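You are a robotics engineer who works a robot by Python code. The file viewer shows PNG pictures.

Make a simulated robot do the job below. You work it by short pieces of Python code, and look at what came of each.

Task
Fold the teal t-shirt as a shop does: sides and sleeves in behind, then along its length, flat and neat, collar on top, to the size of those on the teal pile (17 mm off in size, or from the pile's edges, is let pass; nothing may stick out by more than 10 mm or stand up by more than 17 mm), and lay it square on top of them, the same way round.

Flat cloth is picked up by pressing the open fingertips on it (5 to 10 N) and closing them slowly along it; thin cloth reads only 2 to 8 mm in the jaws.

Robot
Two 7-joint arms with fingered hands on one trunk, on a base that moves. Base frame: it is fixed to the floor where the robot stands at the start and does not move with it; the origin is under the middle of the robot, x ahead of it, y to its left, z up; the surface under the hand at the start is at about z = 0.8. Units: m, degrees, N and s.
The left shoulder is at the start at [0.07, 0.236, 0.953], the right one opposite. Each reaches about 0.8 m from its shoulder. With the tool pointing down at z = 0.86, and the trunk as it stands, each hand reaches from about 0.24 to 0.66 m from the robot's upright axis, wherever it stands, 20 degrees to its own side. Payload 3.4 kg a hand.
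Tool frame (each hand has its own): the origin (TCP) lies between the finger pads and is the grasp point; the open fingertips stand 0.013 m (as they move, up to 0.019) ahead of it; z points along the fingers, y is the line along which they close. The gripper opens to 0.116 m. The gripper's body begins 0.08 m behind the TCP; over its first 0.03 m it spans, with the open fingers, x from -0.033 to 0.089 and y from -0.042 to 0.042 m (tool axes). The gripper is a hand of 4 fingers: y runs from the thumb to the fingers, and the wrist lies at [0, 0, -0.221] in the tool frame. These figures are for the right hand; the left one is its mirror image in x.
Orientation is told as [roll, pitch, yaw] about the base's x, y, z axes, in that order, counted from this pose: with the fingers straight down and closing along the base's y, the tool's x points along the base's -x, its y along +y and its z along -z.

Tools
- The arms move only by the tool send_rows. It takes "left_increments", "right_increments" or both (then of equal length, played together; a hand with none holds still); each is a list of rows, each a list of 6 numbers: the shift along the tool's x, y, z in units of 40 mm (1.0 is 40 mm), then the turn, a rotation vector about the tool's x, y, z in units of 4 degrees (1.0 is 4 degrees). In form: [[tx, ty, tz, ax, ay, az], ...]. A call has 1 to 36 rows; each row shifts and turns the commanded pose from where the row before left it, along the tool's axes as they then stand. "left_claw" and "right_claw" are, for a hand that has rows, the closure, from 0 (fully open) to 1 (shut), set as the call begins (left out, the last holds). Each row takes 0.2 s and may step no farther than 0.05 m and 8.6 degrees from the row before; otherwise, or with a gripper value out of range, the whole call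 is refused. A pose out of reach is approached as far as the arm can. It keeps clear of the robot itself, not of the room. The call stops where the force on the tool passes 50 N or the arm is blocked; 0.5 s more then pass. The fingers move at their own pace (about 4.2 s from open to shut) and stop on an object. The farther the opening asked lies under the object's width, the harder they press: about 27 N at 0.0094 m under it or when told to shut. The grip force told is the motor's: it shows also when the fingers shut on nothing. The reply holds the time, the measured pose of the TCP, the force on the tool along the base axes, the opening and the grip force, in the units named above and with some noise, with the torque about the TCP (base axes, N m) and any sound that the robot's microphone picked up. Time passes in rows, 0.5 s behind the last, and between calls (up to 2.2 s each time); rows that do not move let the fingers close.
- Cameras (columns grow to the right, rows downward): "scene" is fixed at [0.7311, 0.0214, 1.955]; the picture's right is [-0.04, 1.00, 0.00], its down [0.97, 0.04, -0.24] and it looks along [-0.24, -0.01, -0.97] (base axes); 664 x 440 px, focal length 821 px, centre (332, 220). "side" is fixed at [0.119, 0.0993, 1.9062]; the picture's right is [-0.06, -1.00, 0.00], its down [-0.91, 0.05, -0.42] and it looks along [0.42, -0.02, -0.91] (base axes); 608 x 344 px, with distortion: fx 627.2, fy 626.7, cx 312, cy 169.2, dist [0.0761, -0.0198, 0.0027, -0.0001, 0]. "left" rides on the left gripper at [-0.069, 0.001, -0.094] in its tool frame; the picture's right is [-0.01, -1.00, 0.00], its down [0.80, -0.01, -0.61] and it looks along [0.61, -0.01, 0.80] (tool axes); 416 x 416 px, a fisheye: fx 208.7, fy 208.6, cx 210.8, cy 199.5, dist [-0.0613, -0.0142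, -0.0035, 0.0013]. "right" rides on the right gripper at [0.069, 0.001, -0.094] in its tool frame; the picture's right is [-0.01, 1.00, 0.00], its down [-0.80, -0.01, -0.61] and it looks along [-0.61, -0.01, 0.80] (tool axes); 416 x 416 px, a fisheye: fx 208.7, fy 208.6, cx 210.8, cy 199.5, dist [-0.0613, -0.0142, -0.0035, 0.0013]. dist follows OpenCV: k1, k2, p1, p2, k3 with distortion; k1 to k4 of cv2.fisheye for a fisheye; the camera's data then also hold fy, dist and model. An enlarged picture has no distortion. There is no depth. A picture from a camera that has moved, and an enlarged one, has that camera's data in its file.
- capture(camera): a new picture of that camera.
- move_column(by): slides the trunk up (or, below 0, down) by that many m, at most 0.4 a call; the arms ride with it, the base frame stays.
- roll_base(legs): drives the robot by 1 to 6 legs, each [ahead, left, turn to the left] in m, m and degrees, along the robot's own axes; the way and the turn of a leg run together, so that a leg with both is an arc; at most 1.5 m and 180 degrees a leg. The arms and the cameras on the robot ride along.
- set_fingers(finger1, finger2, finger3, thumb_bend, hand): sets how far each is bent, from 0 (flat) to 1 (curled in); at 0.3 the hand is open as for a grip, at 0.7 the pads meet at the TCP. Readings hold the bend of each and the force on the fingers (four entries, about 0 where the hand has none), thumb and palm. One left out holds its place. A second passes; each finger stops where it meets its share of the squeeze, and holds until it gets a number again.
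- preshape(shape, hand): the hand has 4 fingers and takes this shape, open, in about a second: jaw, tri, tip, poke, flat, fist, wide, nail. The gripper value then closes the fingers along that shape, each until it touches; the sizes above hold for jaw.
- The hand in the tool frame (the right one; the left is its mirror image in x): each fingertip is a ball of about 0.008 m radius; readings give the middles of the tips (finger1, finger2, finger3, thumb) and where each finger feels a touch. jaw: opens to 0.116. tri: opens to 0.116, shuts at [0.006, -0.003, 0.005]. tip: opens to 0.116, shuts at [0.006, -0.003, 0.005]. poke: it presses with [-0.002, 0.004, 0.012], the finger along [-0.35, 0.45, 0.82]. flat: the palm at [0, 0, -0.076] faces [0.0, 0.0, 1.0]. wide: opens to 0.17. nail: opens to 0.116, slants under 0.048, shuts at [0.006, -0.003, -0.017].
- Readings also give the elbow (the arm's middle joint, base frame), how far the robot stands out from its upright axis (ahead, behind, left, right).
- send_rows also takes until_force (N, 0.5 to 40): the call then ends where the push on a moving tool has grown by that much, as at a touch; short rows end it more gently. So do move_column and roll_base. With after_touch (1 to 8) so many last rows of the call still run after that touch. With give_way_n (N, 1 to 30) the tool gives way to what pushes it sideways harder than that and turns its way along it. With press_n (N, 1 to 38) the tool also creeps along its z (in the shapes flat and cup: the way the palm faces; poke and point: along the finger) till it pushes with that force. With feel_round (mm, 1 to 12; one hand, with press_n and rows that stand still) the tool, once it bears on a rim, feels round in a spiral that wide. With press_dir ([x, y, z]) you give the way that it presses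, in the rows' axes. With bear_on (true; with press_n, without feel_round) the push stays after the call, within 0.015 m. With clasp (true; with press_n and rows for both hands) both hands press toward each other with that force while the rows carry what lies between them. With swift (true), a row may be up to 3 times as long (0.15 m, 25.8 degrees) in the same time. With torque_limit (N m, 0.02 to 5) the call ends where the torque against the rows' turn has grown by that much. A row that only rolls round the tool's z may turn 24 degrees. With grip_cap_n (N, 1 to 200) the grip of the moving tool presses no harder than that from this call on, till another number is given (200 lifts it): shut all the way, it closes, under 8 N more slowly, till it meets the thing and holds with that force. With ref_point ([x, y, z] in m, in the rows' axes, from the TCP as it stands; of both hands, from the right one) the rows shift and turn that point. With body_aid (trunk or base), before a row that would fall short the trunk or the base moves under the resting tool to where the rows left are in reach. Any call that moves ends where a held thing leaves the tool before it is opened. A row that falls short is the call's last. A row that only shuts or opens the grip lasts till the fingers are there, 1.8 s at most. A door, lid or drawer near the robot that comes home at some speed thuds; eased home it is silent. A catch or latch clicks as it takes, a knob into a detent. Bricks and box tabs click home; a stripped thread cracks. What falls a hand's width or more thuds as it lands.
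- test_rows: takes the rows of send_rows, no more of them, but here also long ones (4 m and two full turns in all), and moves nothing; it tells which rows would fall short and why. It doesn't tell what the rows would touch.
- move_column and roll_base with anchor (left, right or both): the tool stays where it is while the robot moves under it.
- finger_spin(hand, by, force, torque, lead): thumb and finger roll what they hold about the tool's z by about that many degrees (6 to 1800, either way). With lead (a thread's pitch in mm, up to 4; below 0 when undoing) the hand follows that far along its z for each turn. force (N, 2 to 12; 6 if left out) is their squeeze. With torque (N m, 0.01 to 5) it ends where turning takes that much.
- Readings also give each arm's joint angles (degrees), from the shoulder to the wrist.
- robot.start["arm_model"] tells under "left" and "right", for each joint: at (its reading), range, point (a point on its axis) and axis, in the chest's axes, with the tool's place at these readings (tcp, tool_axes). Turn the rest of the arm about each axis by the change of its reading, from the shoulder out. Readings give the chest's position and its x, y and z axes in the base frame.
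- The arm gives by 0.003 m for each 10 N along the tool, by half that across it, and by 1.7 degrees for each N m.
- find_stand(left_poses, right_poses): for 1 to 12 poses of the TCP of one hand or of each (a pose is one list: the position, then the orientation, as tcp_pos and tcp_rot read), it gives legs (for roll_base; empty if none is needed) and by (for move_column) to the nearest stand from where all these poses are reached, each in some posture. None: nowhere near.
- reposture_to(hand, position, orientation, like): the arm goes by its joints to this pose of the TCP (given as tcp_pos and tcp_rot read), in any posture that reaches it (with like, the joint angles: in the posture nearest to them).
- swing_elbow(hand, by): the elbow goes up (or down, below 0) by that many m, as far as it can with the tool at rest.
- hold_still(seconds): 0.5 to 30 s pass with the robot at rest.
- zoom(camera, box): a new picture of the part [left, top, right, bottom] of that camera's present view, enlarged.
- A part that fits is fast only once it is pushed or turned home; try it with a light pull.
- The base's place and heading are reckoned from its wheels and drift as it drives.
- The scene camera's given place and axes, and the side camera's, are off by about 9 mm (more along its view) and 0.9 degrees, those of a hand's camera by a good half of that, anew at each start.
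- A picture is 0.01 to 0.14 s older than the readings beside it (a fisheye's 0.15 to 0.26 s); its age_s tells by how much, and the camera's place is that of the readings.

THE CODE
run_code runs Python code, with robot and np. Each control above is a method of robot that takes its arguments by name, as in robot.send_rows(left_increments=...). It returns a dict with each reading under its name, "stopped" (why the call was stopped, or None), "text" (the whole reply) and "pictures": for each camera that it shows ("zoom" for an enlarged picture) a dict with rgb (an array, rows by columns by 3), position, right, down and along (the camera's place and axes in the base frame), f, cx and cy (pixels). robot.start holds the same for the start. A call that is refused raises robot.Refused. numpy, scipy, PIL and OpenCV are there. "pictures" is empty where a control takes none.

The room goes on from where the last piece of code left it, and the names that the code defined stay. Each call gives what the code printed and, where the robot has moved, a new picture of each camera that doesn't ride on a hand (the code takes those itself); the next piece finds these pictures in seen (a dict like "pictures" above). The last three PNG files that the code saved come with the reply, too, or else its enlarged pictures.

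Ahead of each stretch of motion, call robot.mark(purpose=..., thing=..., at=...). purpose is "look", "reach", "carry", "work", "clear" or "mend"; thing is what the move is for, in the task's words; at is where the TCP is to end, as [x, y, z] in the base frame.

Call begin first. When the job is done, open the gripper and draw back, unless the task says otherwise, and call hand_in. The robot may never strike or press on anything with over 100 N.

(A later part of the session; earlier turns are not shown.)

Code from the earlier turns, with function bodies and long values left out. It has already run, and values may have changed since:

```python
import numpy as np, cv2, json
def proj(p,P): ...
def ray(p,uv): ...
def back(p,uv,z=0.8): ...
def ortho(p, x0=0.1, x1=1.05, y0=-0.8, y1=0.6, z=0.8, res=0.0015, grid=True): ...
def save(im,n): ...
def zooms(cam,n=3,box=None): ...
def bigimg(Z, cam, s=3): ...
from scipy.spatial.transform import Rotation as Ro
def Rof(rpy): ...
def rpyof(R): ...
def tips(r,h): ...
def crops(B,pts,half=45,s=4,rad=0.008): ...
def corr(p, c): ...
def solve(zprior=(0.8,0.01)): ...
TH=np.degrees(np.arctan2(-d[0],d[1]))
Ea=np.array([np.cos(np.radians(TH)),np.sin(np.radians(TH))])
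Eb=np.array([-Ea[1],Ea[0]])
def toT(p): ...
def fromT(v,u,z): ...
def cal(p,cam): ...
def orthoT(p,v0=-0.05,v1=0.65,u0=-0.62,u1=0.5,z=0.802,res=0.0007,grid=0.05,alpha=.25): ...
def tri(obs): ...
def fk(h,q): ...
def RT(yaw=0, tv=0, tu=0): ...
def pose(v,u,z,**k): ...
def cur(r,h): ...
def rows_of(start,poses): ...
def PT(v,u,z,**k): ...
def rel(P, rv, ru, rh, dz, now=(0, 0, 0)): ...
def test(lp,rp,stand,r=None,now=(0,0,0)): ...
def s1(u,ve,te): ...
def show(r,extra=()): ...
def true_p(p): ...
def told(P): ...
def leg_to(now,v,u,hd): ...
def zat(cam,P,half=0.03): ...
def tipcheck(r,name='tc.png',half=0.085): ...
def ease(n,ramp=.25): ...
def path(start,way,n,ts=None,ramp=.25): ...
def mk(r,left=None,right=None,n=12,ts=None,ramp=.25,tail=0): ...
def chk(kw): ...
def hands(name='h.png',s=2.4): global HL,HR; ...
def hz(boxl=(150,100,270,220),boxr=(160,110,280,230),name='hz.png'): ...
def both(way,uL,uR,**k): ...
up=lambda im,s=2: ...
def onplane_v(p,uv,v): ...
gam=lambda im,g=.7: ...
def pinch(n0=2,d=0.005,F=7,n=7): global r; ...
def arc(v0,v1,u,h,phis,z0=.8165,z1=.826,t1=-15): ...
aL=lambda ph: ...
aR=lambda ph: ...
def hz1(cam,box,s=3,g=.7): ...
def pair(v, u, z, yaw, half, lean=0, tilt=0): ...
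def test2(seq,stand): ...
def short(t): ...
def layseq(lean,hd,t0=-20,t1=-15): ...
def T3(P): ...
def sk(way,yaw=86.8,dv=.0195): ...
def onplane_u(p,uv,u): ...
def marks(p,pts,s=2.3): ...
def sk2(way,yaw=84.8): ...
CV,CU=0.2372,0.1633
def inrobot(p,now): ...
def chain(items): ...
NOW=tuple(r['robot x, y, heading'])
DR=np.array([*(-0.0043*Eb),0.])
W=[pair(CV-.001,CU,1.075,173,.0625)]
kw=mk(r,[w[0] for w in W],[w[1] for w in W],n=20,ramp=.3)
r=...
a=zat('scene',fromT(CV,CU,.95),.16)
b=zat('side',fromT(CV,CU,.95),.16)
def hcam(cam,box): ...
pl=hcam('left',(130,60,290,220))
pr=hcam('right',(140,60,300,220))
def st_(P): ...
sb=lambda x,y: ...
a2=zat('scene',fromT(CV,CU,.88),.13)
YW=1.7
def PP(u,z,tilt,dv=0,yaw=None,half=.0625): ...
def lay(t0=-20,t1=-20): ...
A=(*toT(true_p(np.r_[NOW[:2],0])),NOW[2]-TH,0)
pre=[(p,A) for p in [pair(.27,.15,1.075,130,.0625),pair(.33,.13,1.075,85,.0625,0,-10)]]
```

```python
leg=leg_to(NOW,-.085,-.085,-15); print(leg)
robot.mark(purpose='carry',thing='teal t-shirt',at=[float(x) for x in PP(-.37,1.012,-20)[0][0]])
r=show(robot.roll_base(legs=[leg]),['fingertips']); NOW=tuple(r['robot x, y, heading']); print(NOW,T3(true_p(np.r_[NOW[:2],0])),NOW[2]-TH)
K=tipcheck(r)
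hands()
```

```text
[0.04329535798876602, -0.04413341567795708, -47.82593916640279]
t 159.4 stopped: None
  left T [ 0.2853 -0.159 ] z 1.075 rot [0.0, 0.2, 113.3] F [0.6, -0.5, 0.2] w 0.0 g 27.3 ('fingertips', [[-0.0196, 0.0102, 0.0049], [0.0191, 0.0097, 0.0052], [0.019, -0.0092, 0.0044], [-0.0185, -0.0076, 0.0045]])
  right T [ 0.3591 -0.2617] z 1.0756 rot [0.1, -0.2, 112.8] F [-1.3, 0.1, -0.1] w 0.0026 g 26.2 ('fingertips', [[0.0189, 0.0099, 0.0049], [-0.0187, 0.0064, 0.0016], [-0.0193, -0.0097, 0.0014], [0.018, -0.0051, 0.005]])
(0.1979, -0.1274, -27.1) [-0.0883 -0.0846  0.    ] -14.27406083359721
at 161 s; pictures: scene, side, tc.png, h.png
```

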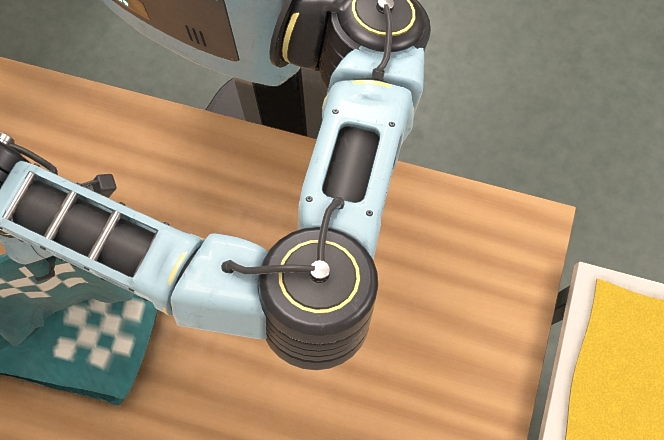

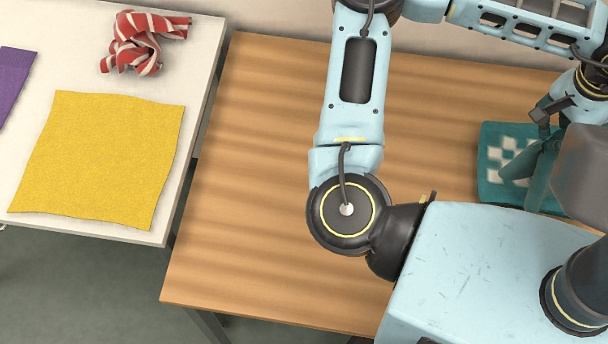

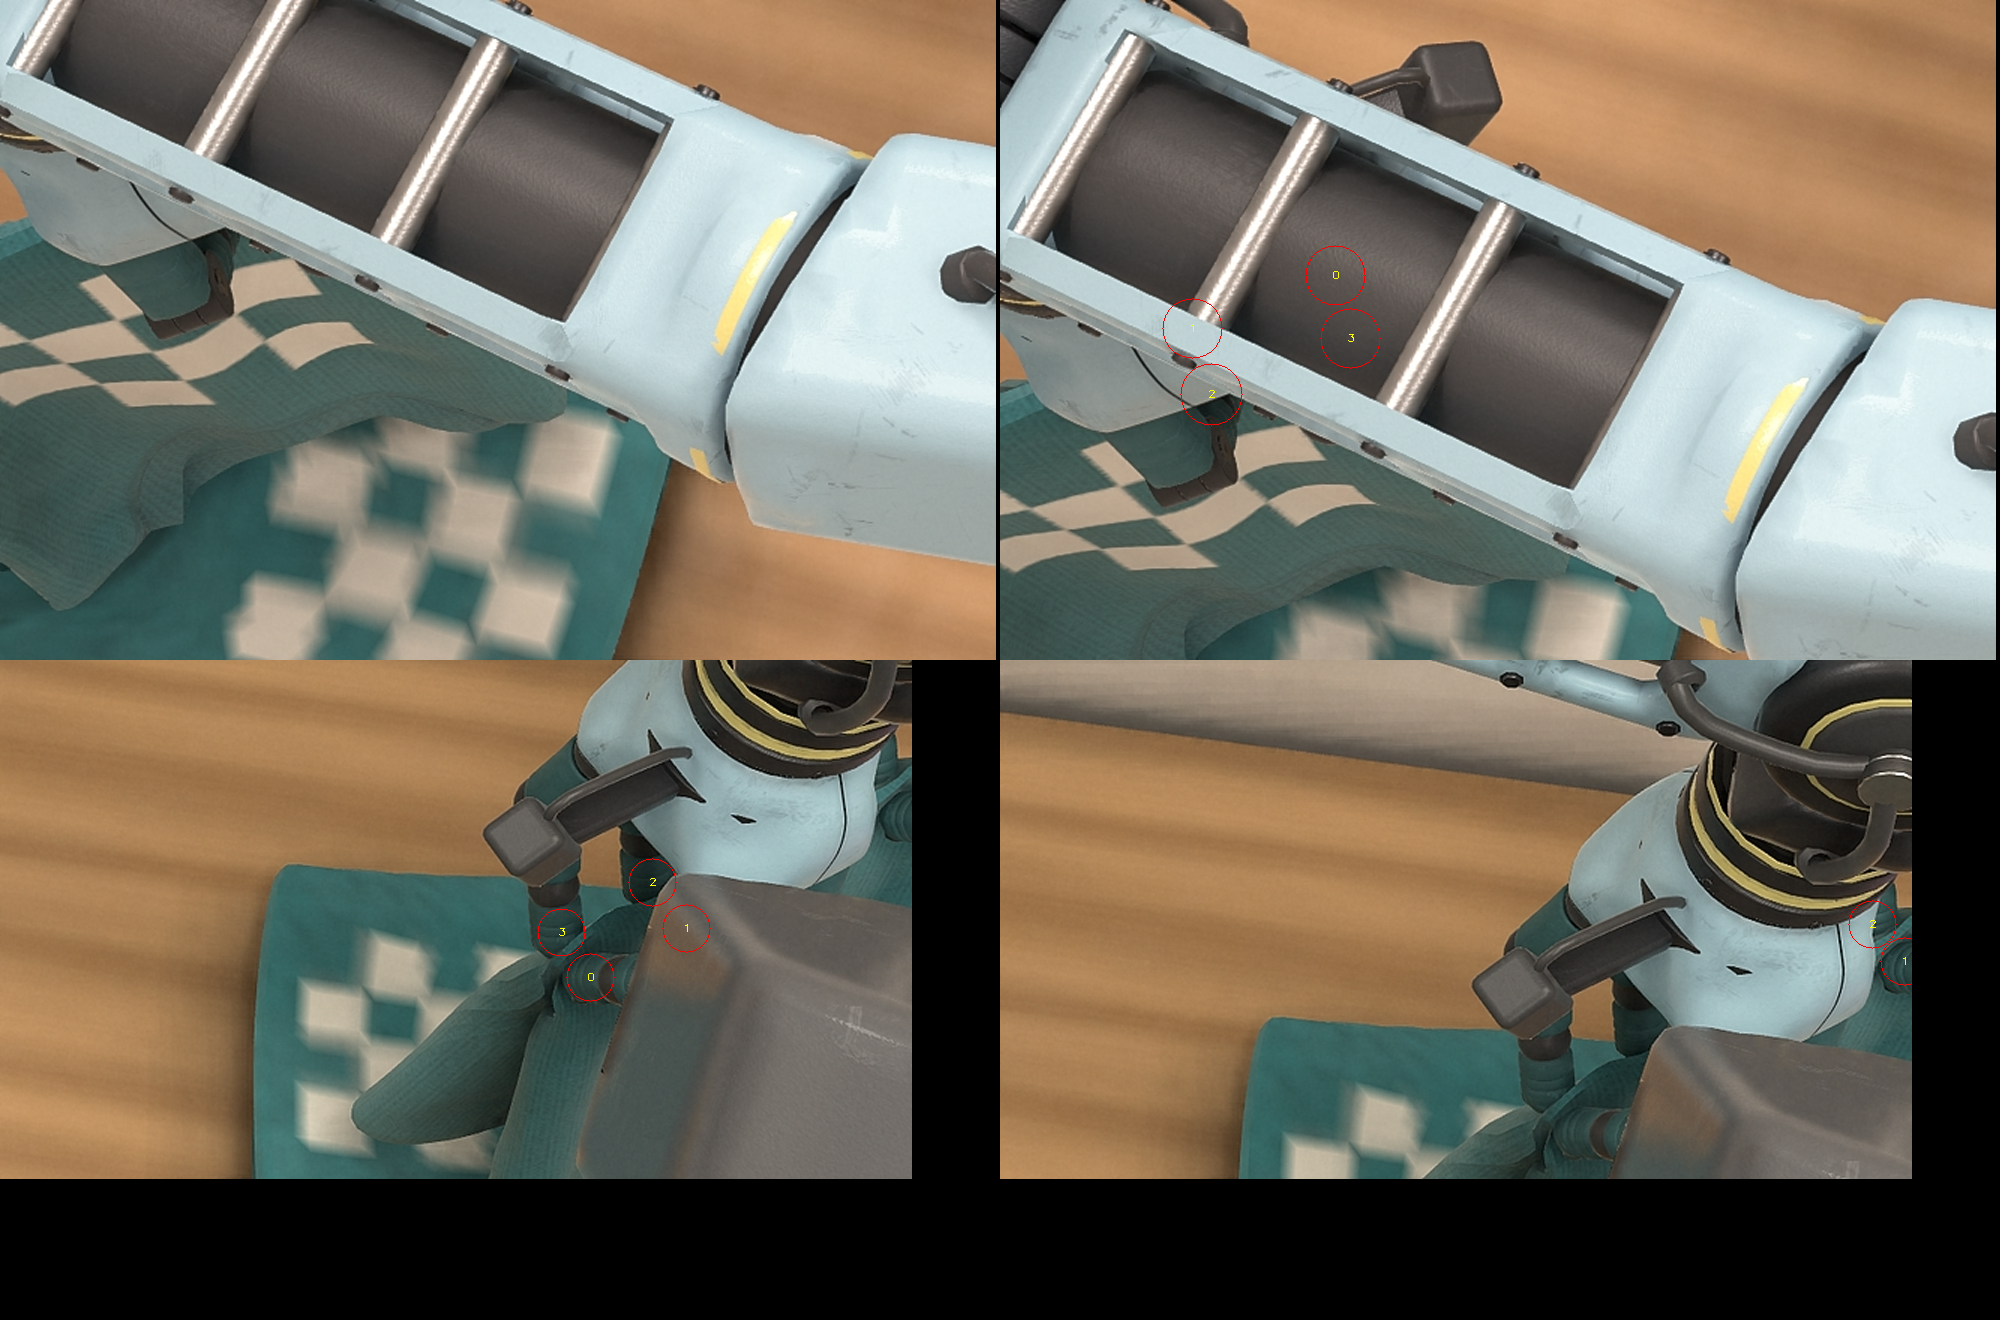

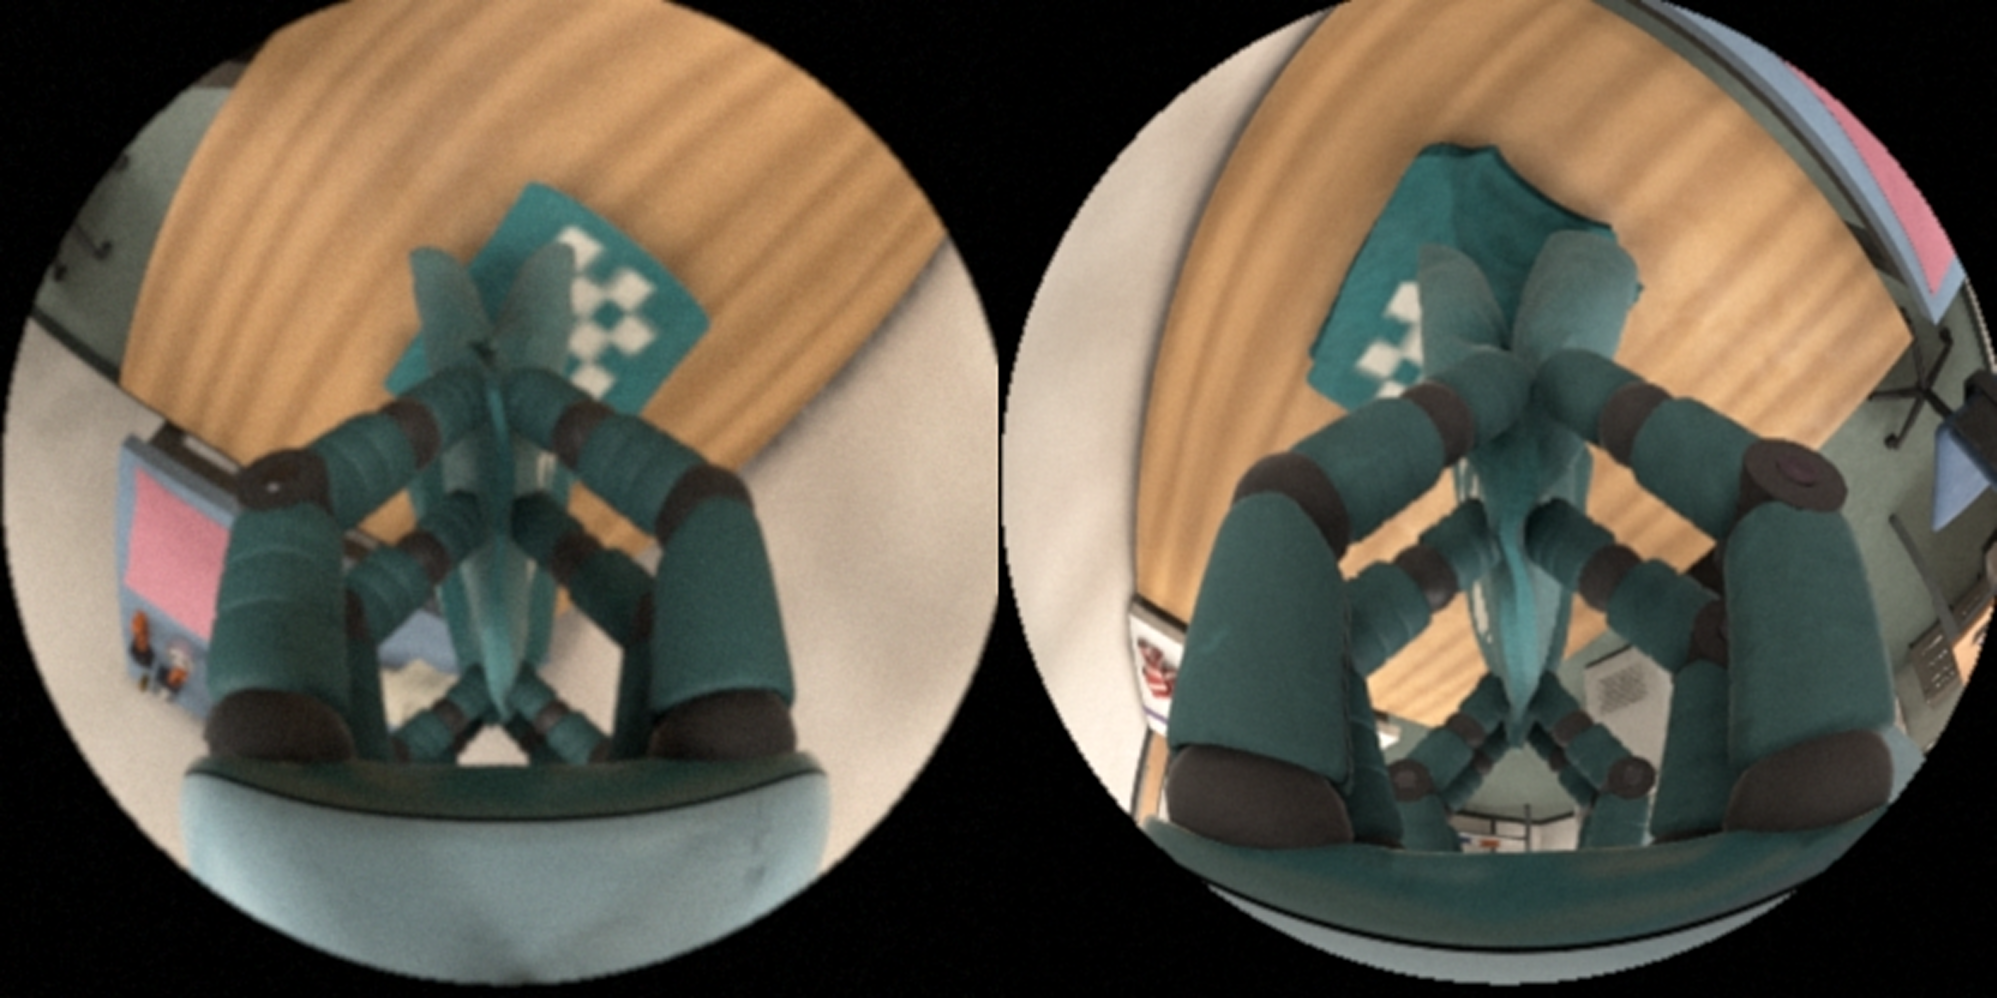

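```python
def pileT(cam,box,z=.83,res=.00033,**k):
    p=hcam(cam,box); p['rgb']=gam(p['rgb'],.75); a=dict(v0=0.22,v1=0.5,u0=-0.36,u1=-0.05); a.update(k)
    return orthoT(p,z=z,res=res,grid=.02,**a),p
a,pL=pileT('left',(150,50,310,210)); b,pR=pileT('right',(115,40,285,210))
save(np.hstack([a,b]),'pp.png')
```

```text
at 161 s; pictures: pp.png
```

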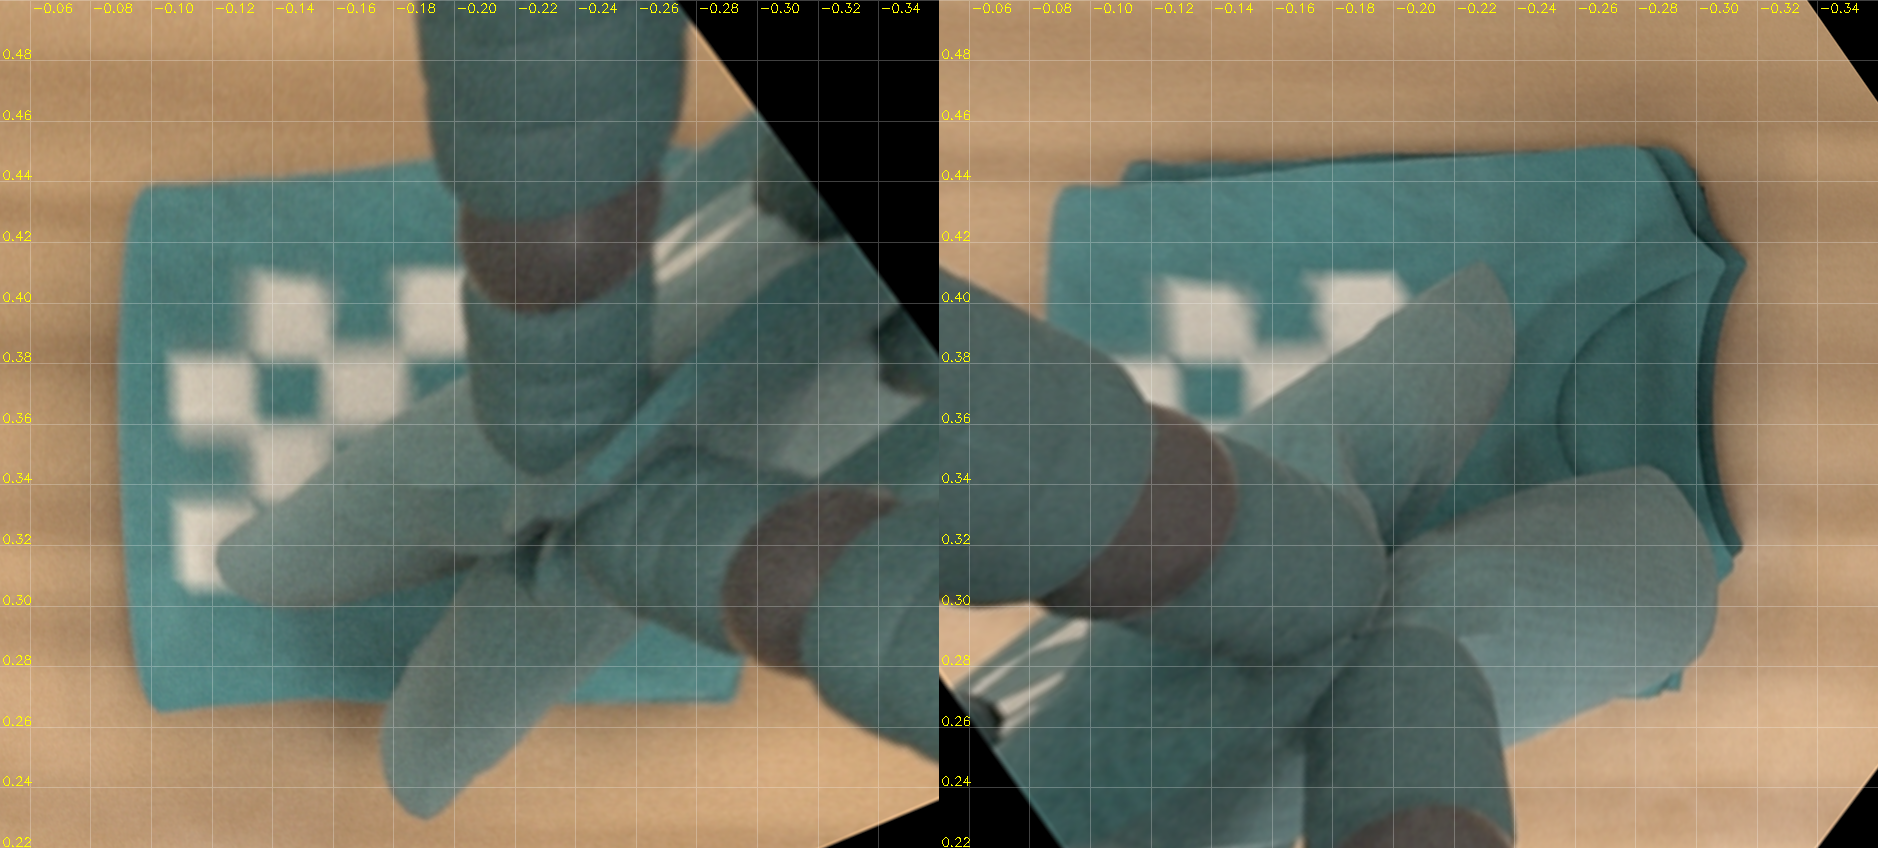

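```python
DR=np.array([*(-0.0073*Eb-0.001*Ea),0.])
pl_,pr_=[toT(true_p(r[h+'_tcp_pos'])) for h in('left','right')]
c0=(np.array(pl_)+np.array(pr_))/2; y0=np.degrees(np.arctan2(pl_[1]-pr_[1],pl_[0]-pr_[0])); print(c0,y0,np.linalg.norm(np.array(pl_)-pr_))
def rowsfor(W):
    return {h+'_increments':rows_of(cur(r,h),[told(w[i]) for w in W]) for i,h in enumerate(('left','right'))}
sm=lambda x:(lambda y:y*y*(3-2*y))(np.clip(x,0,1))
W=[]; n=32
e=np.r_[ease(27,.3),np.ones(5)]
for i in range(n):
    s=e[i]; zz=1.075-.045*sm((i+1-21)/11)
    W.append(pair(c0[0]+(.3635-c0[0])*s,c0[1]+(-.37-c0[1])*s,zz,y0+(YW-y0)*s,.0627,0,-20*sm((s-.35)/.65)))
kw=rowsfor(W)
if chk(kw):
    robot.mark(purpose='carry',thing='teal t-shirt',at=[float(x) for x in W[-1][0][0]])
    r=show(robot.send_rows(**kw),['fingertips','elbow'])
    hands()
```

```text
[ 0.32121009 -0.21334818] 125.67937855688689 0.12642412744409193
left_increments 32 max step 0.01469202119404609 deg 6.553010931171672
right_increments 32 max step 0.010068202833674985 deg 6.553010931171672
every row is in reach
t 168.7 stopped: None
  left T [ 0.4262 -0.3679] z 1.0305 rot [-20.0, -0.1, -11.1] F [-1.1, 0.3, 1.0] w 0.0 g 27.4 ('fingertips', [[-0.0196, 0.0102, 0.0049], [0.0193, 0.0091, 0.0043], [0.019, -0.0092, 0.0044], [-0.019, -0.0063, 0.0036]]) ('elbow', [0.562, -0.146, 1.234])
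  right T [ 0.3005 -0.3716] z 1.03 rot [-20.1, 0.2, -11.2] F [-0.7, 0.1, -0.5] w 0.0022 g 27.0 ('fingertips', [[0.0189, 0.0099, 0.0049], [-0.0196, 0.0066, 0.0007], [-0.0193, -0.0097, 0.0014], [0.018, -0.0051, 0.005]]) ('elbow', [0.292, -0.605, 1.273])
at 169 s; pictures: scene, side, h.png
```

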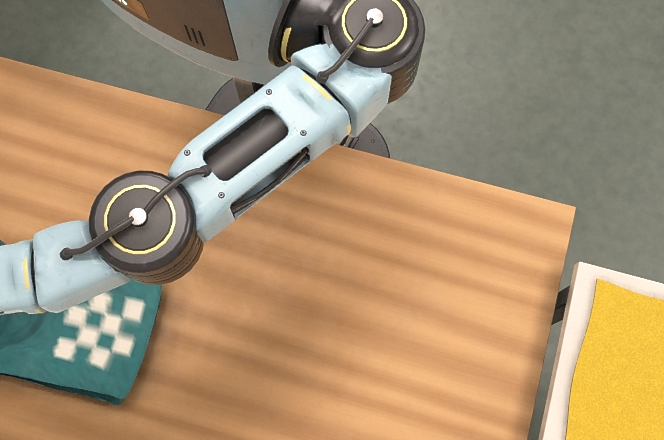

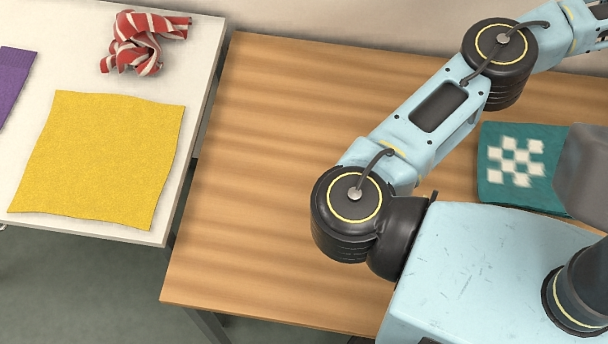

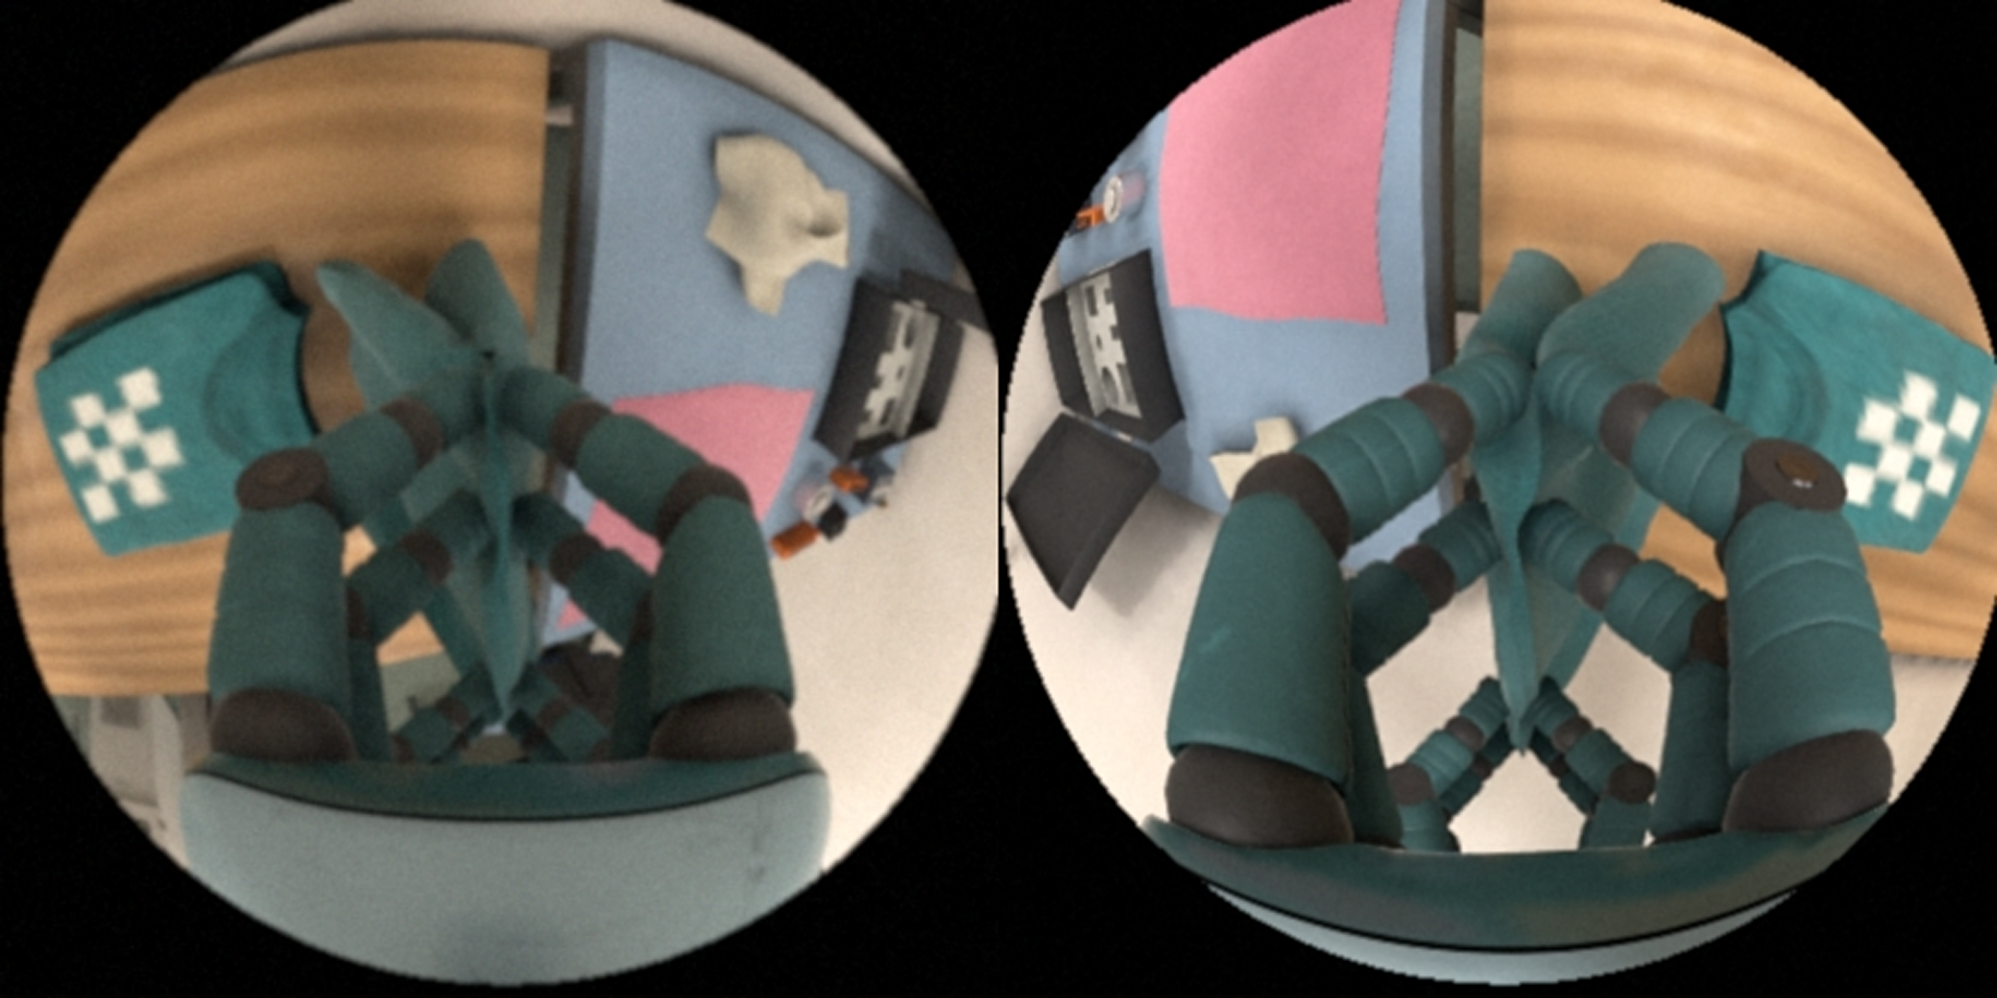

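```python
def both(bl,br,z=.833,name='pp.png',**k):
    global pL,pR
    a,pL=pileT('left',bl,z=z,**k); b,pR=pileT('right',br,z=z,**k)
    save(np.hstack([a,b]),name)
    save(np.hstack([up(pL['rgb'],2.2)[:900],up(pR['rgb'],2.2)[:900]]),'hz.png')
both((70,70,230,230),(180,70,340,230),u0=-.47,u1=-.17)
```

```text
at 169 s; pictures: pp.png, hz.png
```

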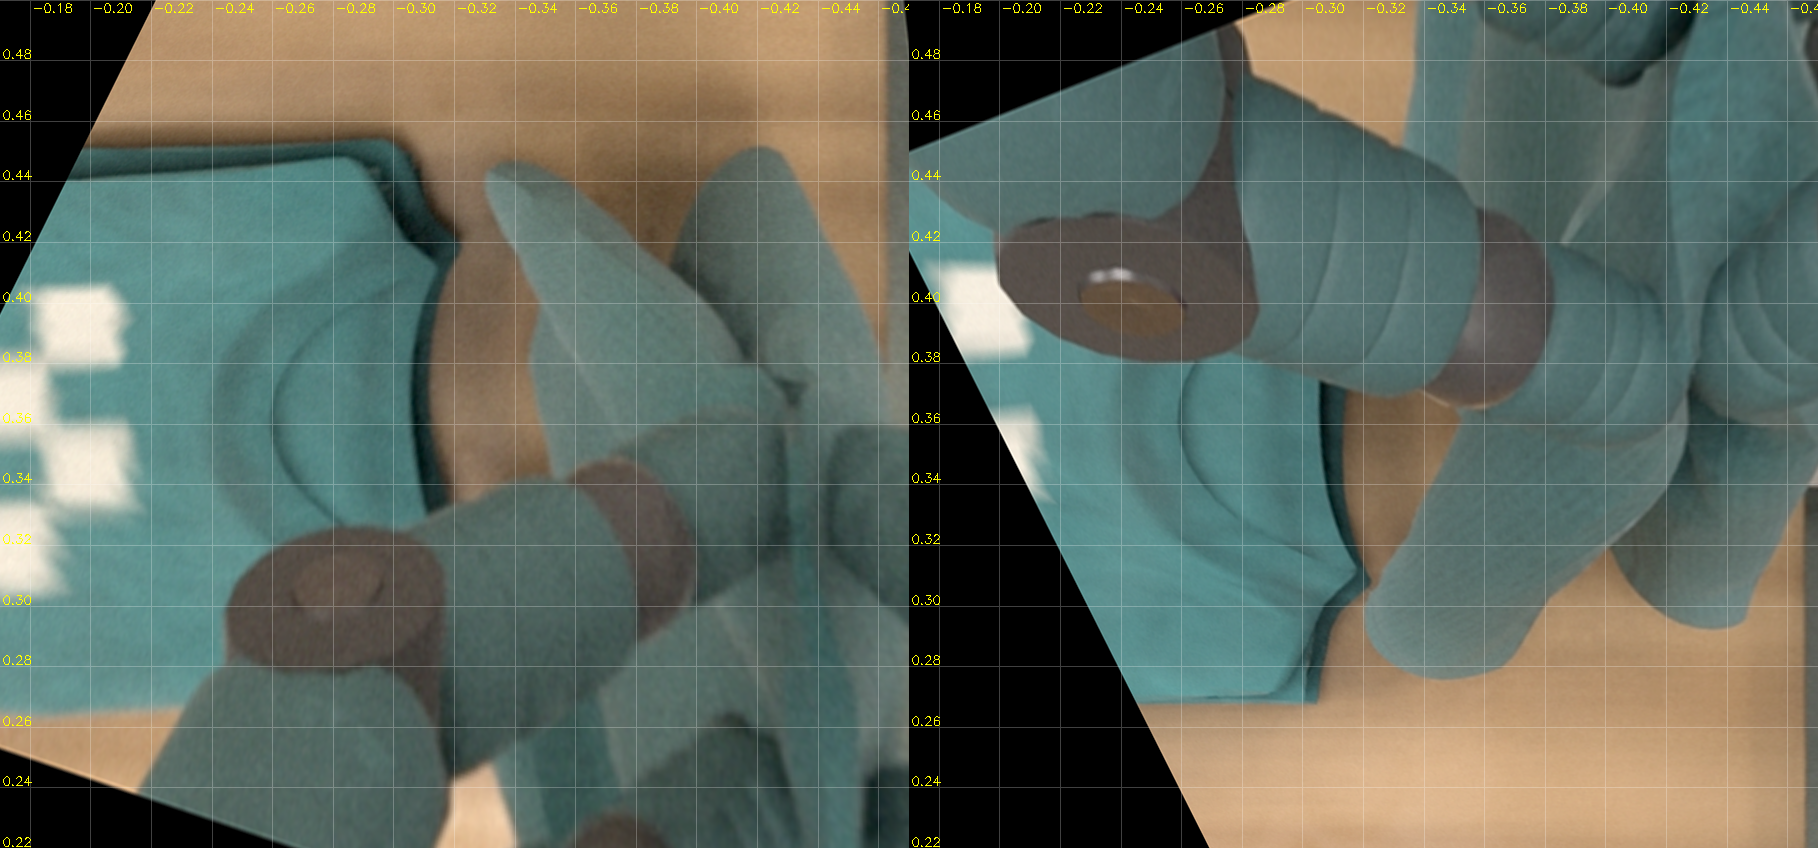

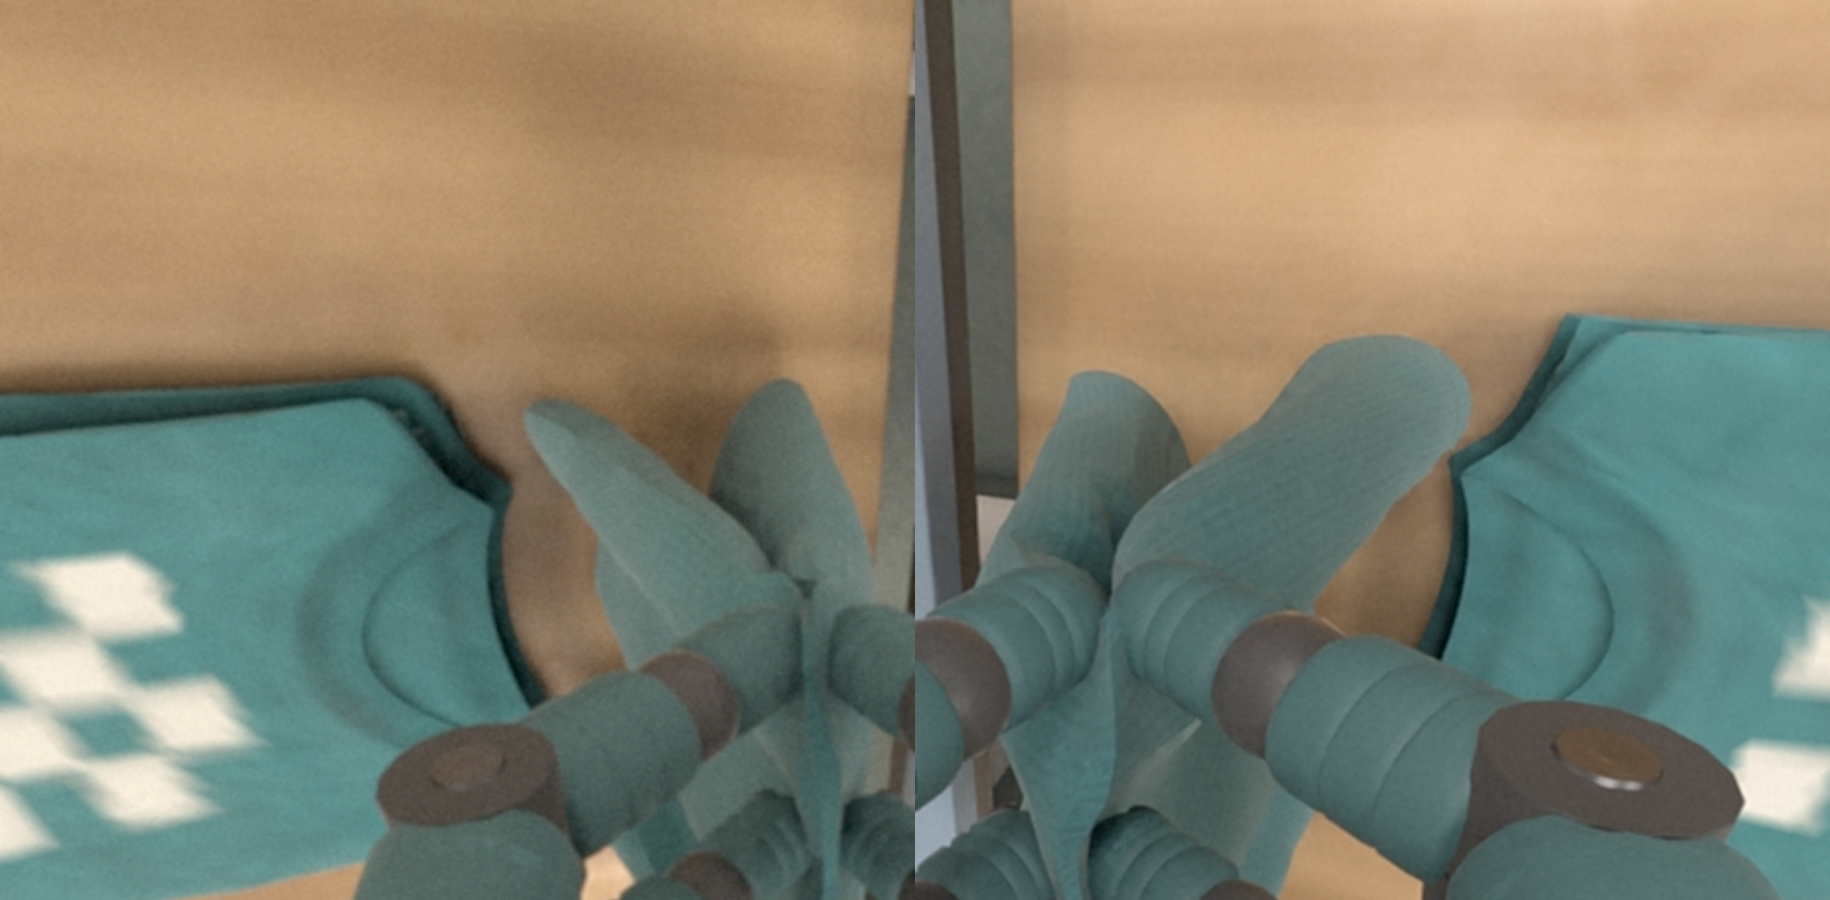

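```python
def go(way,n,purpose='carry',ts=None,**k):
    global r
    kw=mk(r,[w[0] for w in way],[w[1] for w in way],n=n,ts=ts)
    if chk(kw):
        robot.mark(purpose=purpose,thing='teal t-shirt',at=[float(x) for x in way[-1][0][0]])
        r=show(robot.send_rows(**kw,**k),['fingertips'])
H=.0627
go([PP(-.361,1.014,-20,half=H),PP(-.335,1.008,-20,half=H),PP(-.30,1.006,-20,half=H),PP(-.265,1.002,-20,half=H)],14)
hands()
both((90,70,260,240),(160,70,330,240),u0=-.44,u1=-.14)
```

```text
left_increments 14 max step 0.011154829747119146 deg 0.04140011433181564
right_increments 14 max step 0.01112815815037695 deg 0.09379588571937114
every row is in reach
t 173.2 stopped: None
  left T [ 0.4234 -0.2636] z 1.0021 rot [-20.1, 0.0, -11.0] F [-1.5, 0.1, 0.8] w 0.0 g 27.0 ('fingertips', [[-0.0196, 0.0102, 0.0049], [0.0193, 0.0091, 0.0043], [0.019, -0.0092, 0.0044], [-0.019, -0.0063, 0.0036]])
  right T [ 0.2976 -0.2665] z 1.0018 rot [-19.9, -0.2, -11.1] F [0.3, -0.8, -0.5] w 0.0022 g 26.9 ('fingertips', [[0.0189, 0.0099, 0.0049], [-0.0196, 0.0066, 0.0007], [-0.0193, -0.0097, 0.0014], [0.018, -0.0051, 0.005]])
at 173 s; pictures: scene, side, h.png, pp.png, hz.png
```

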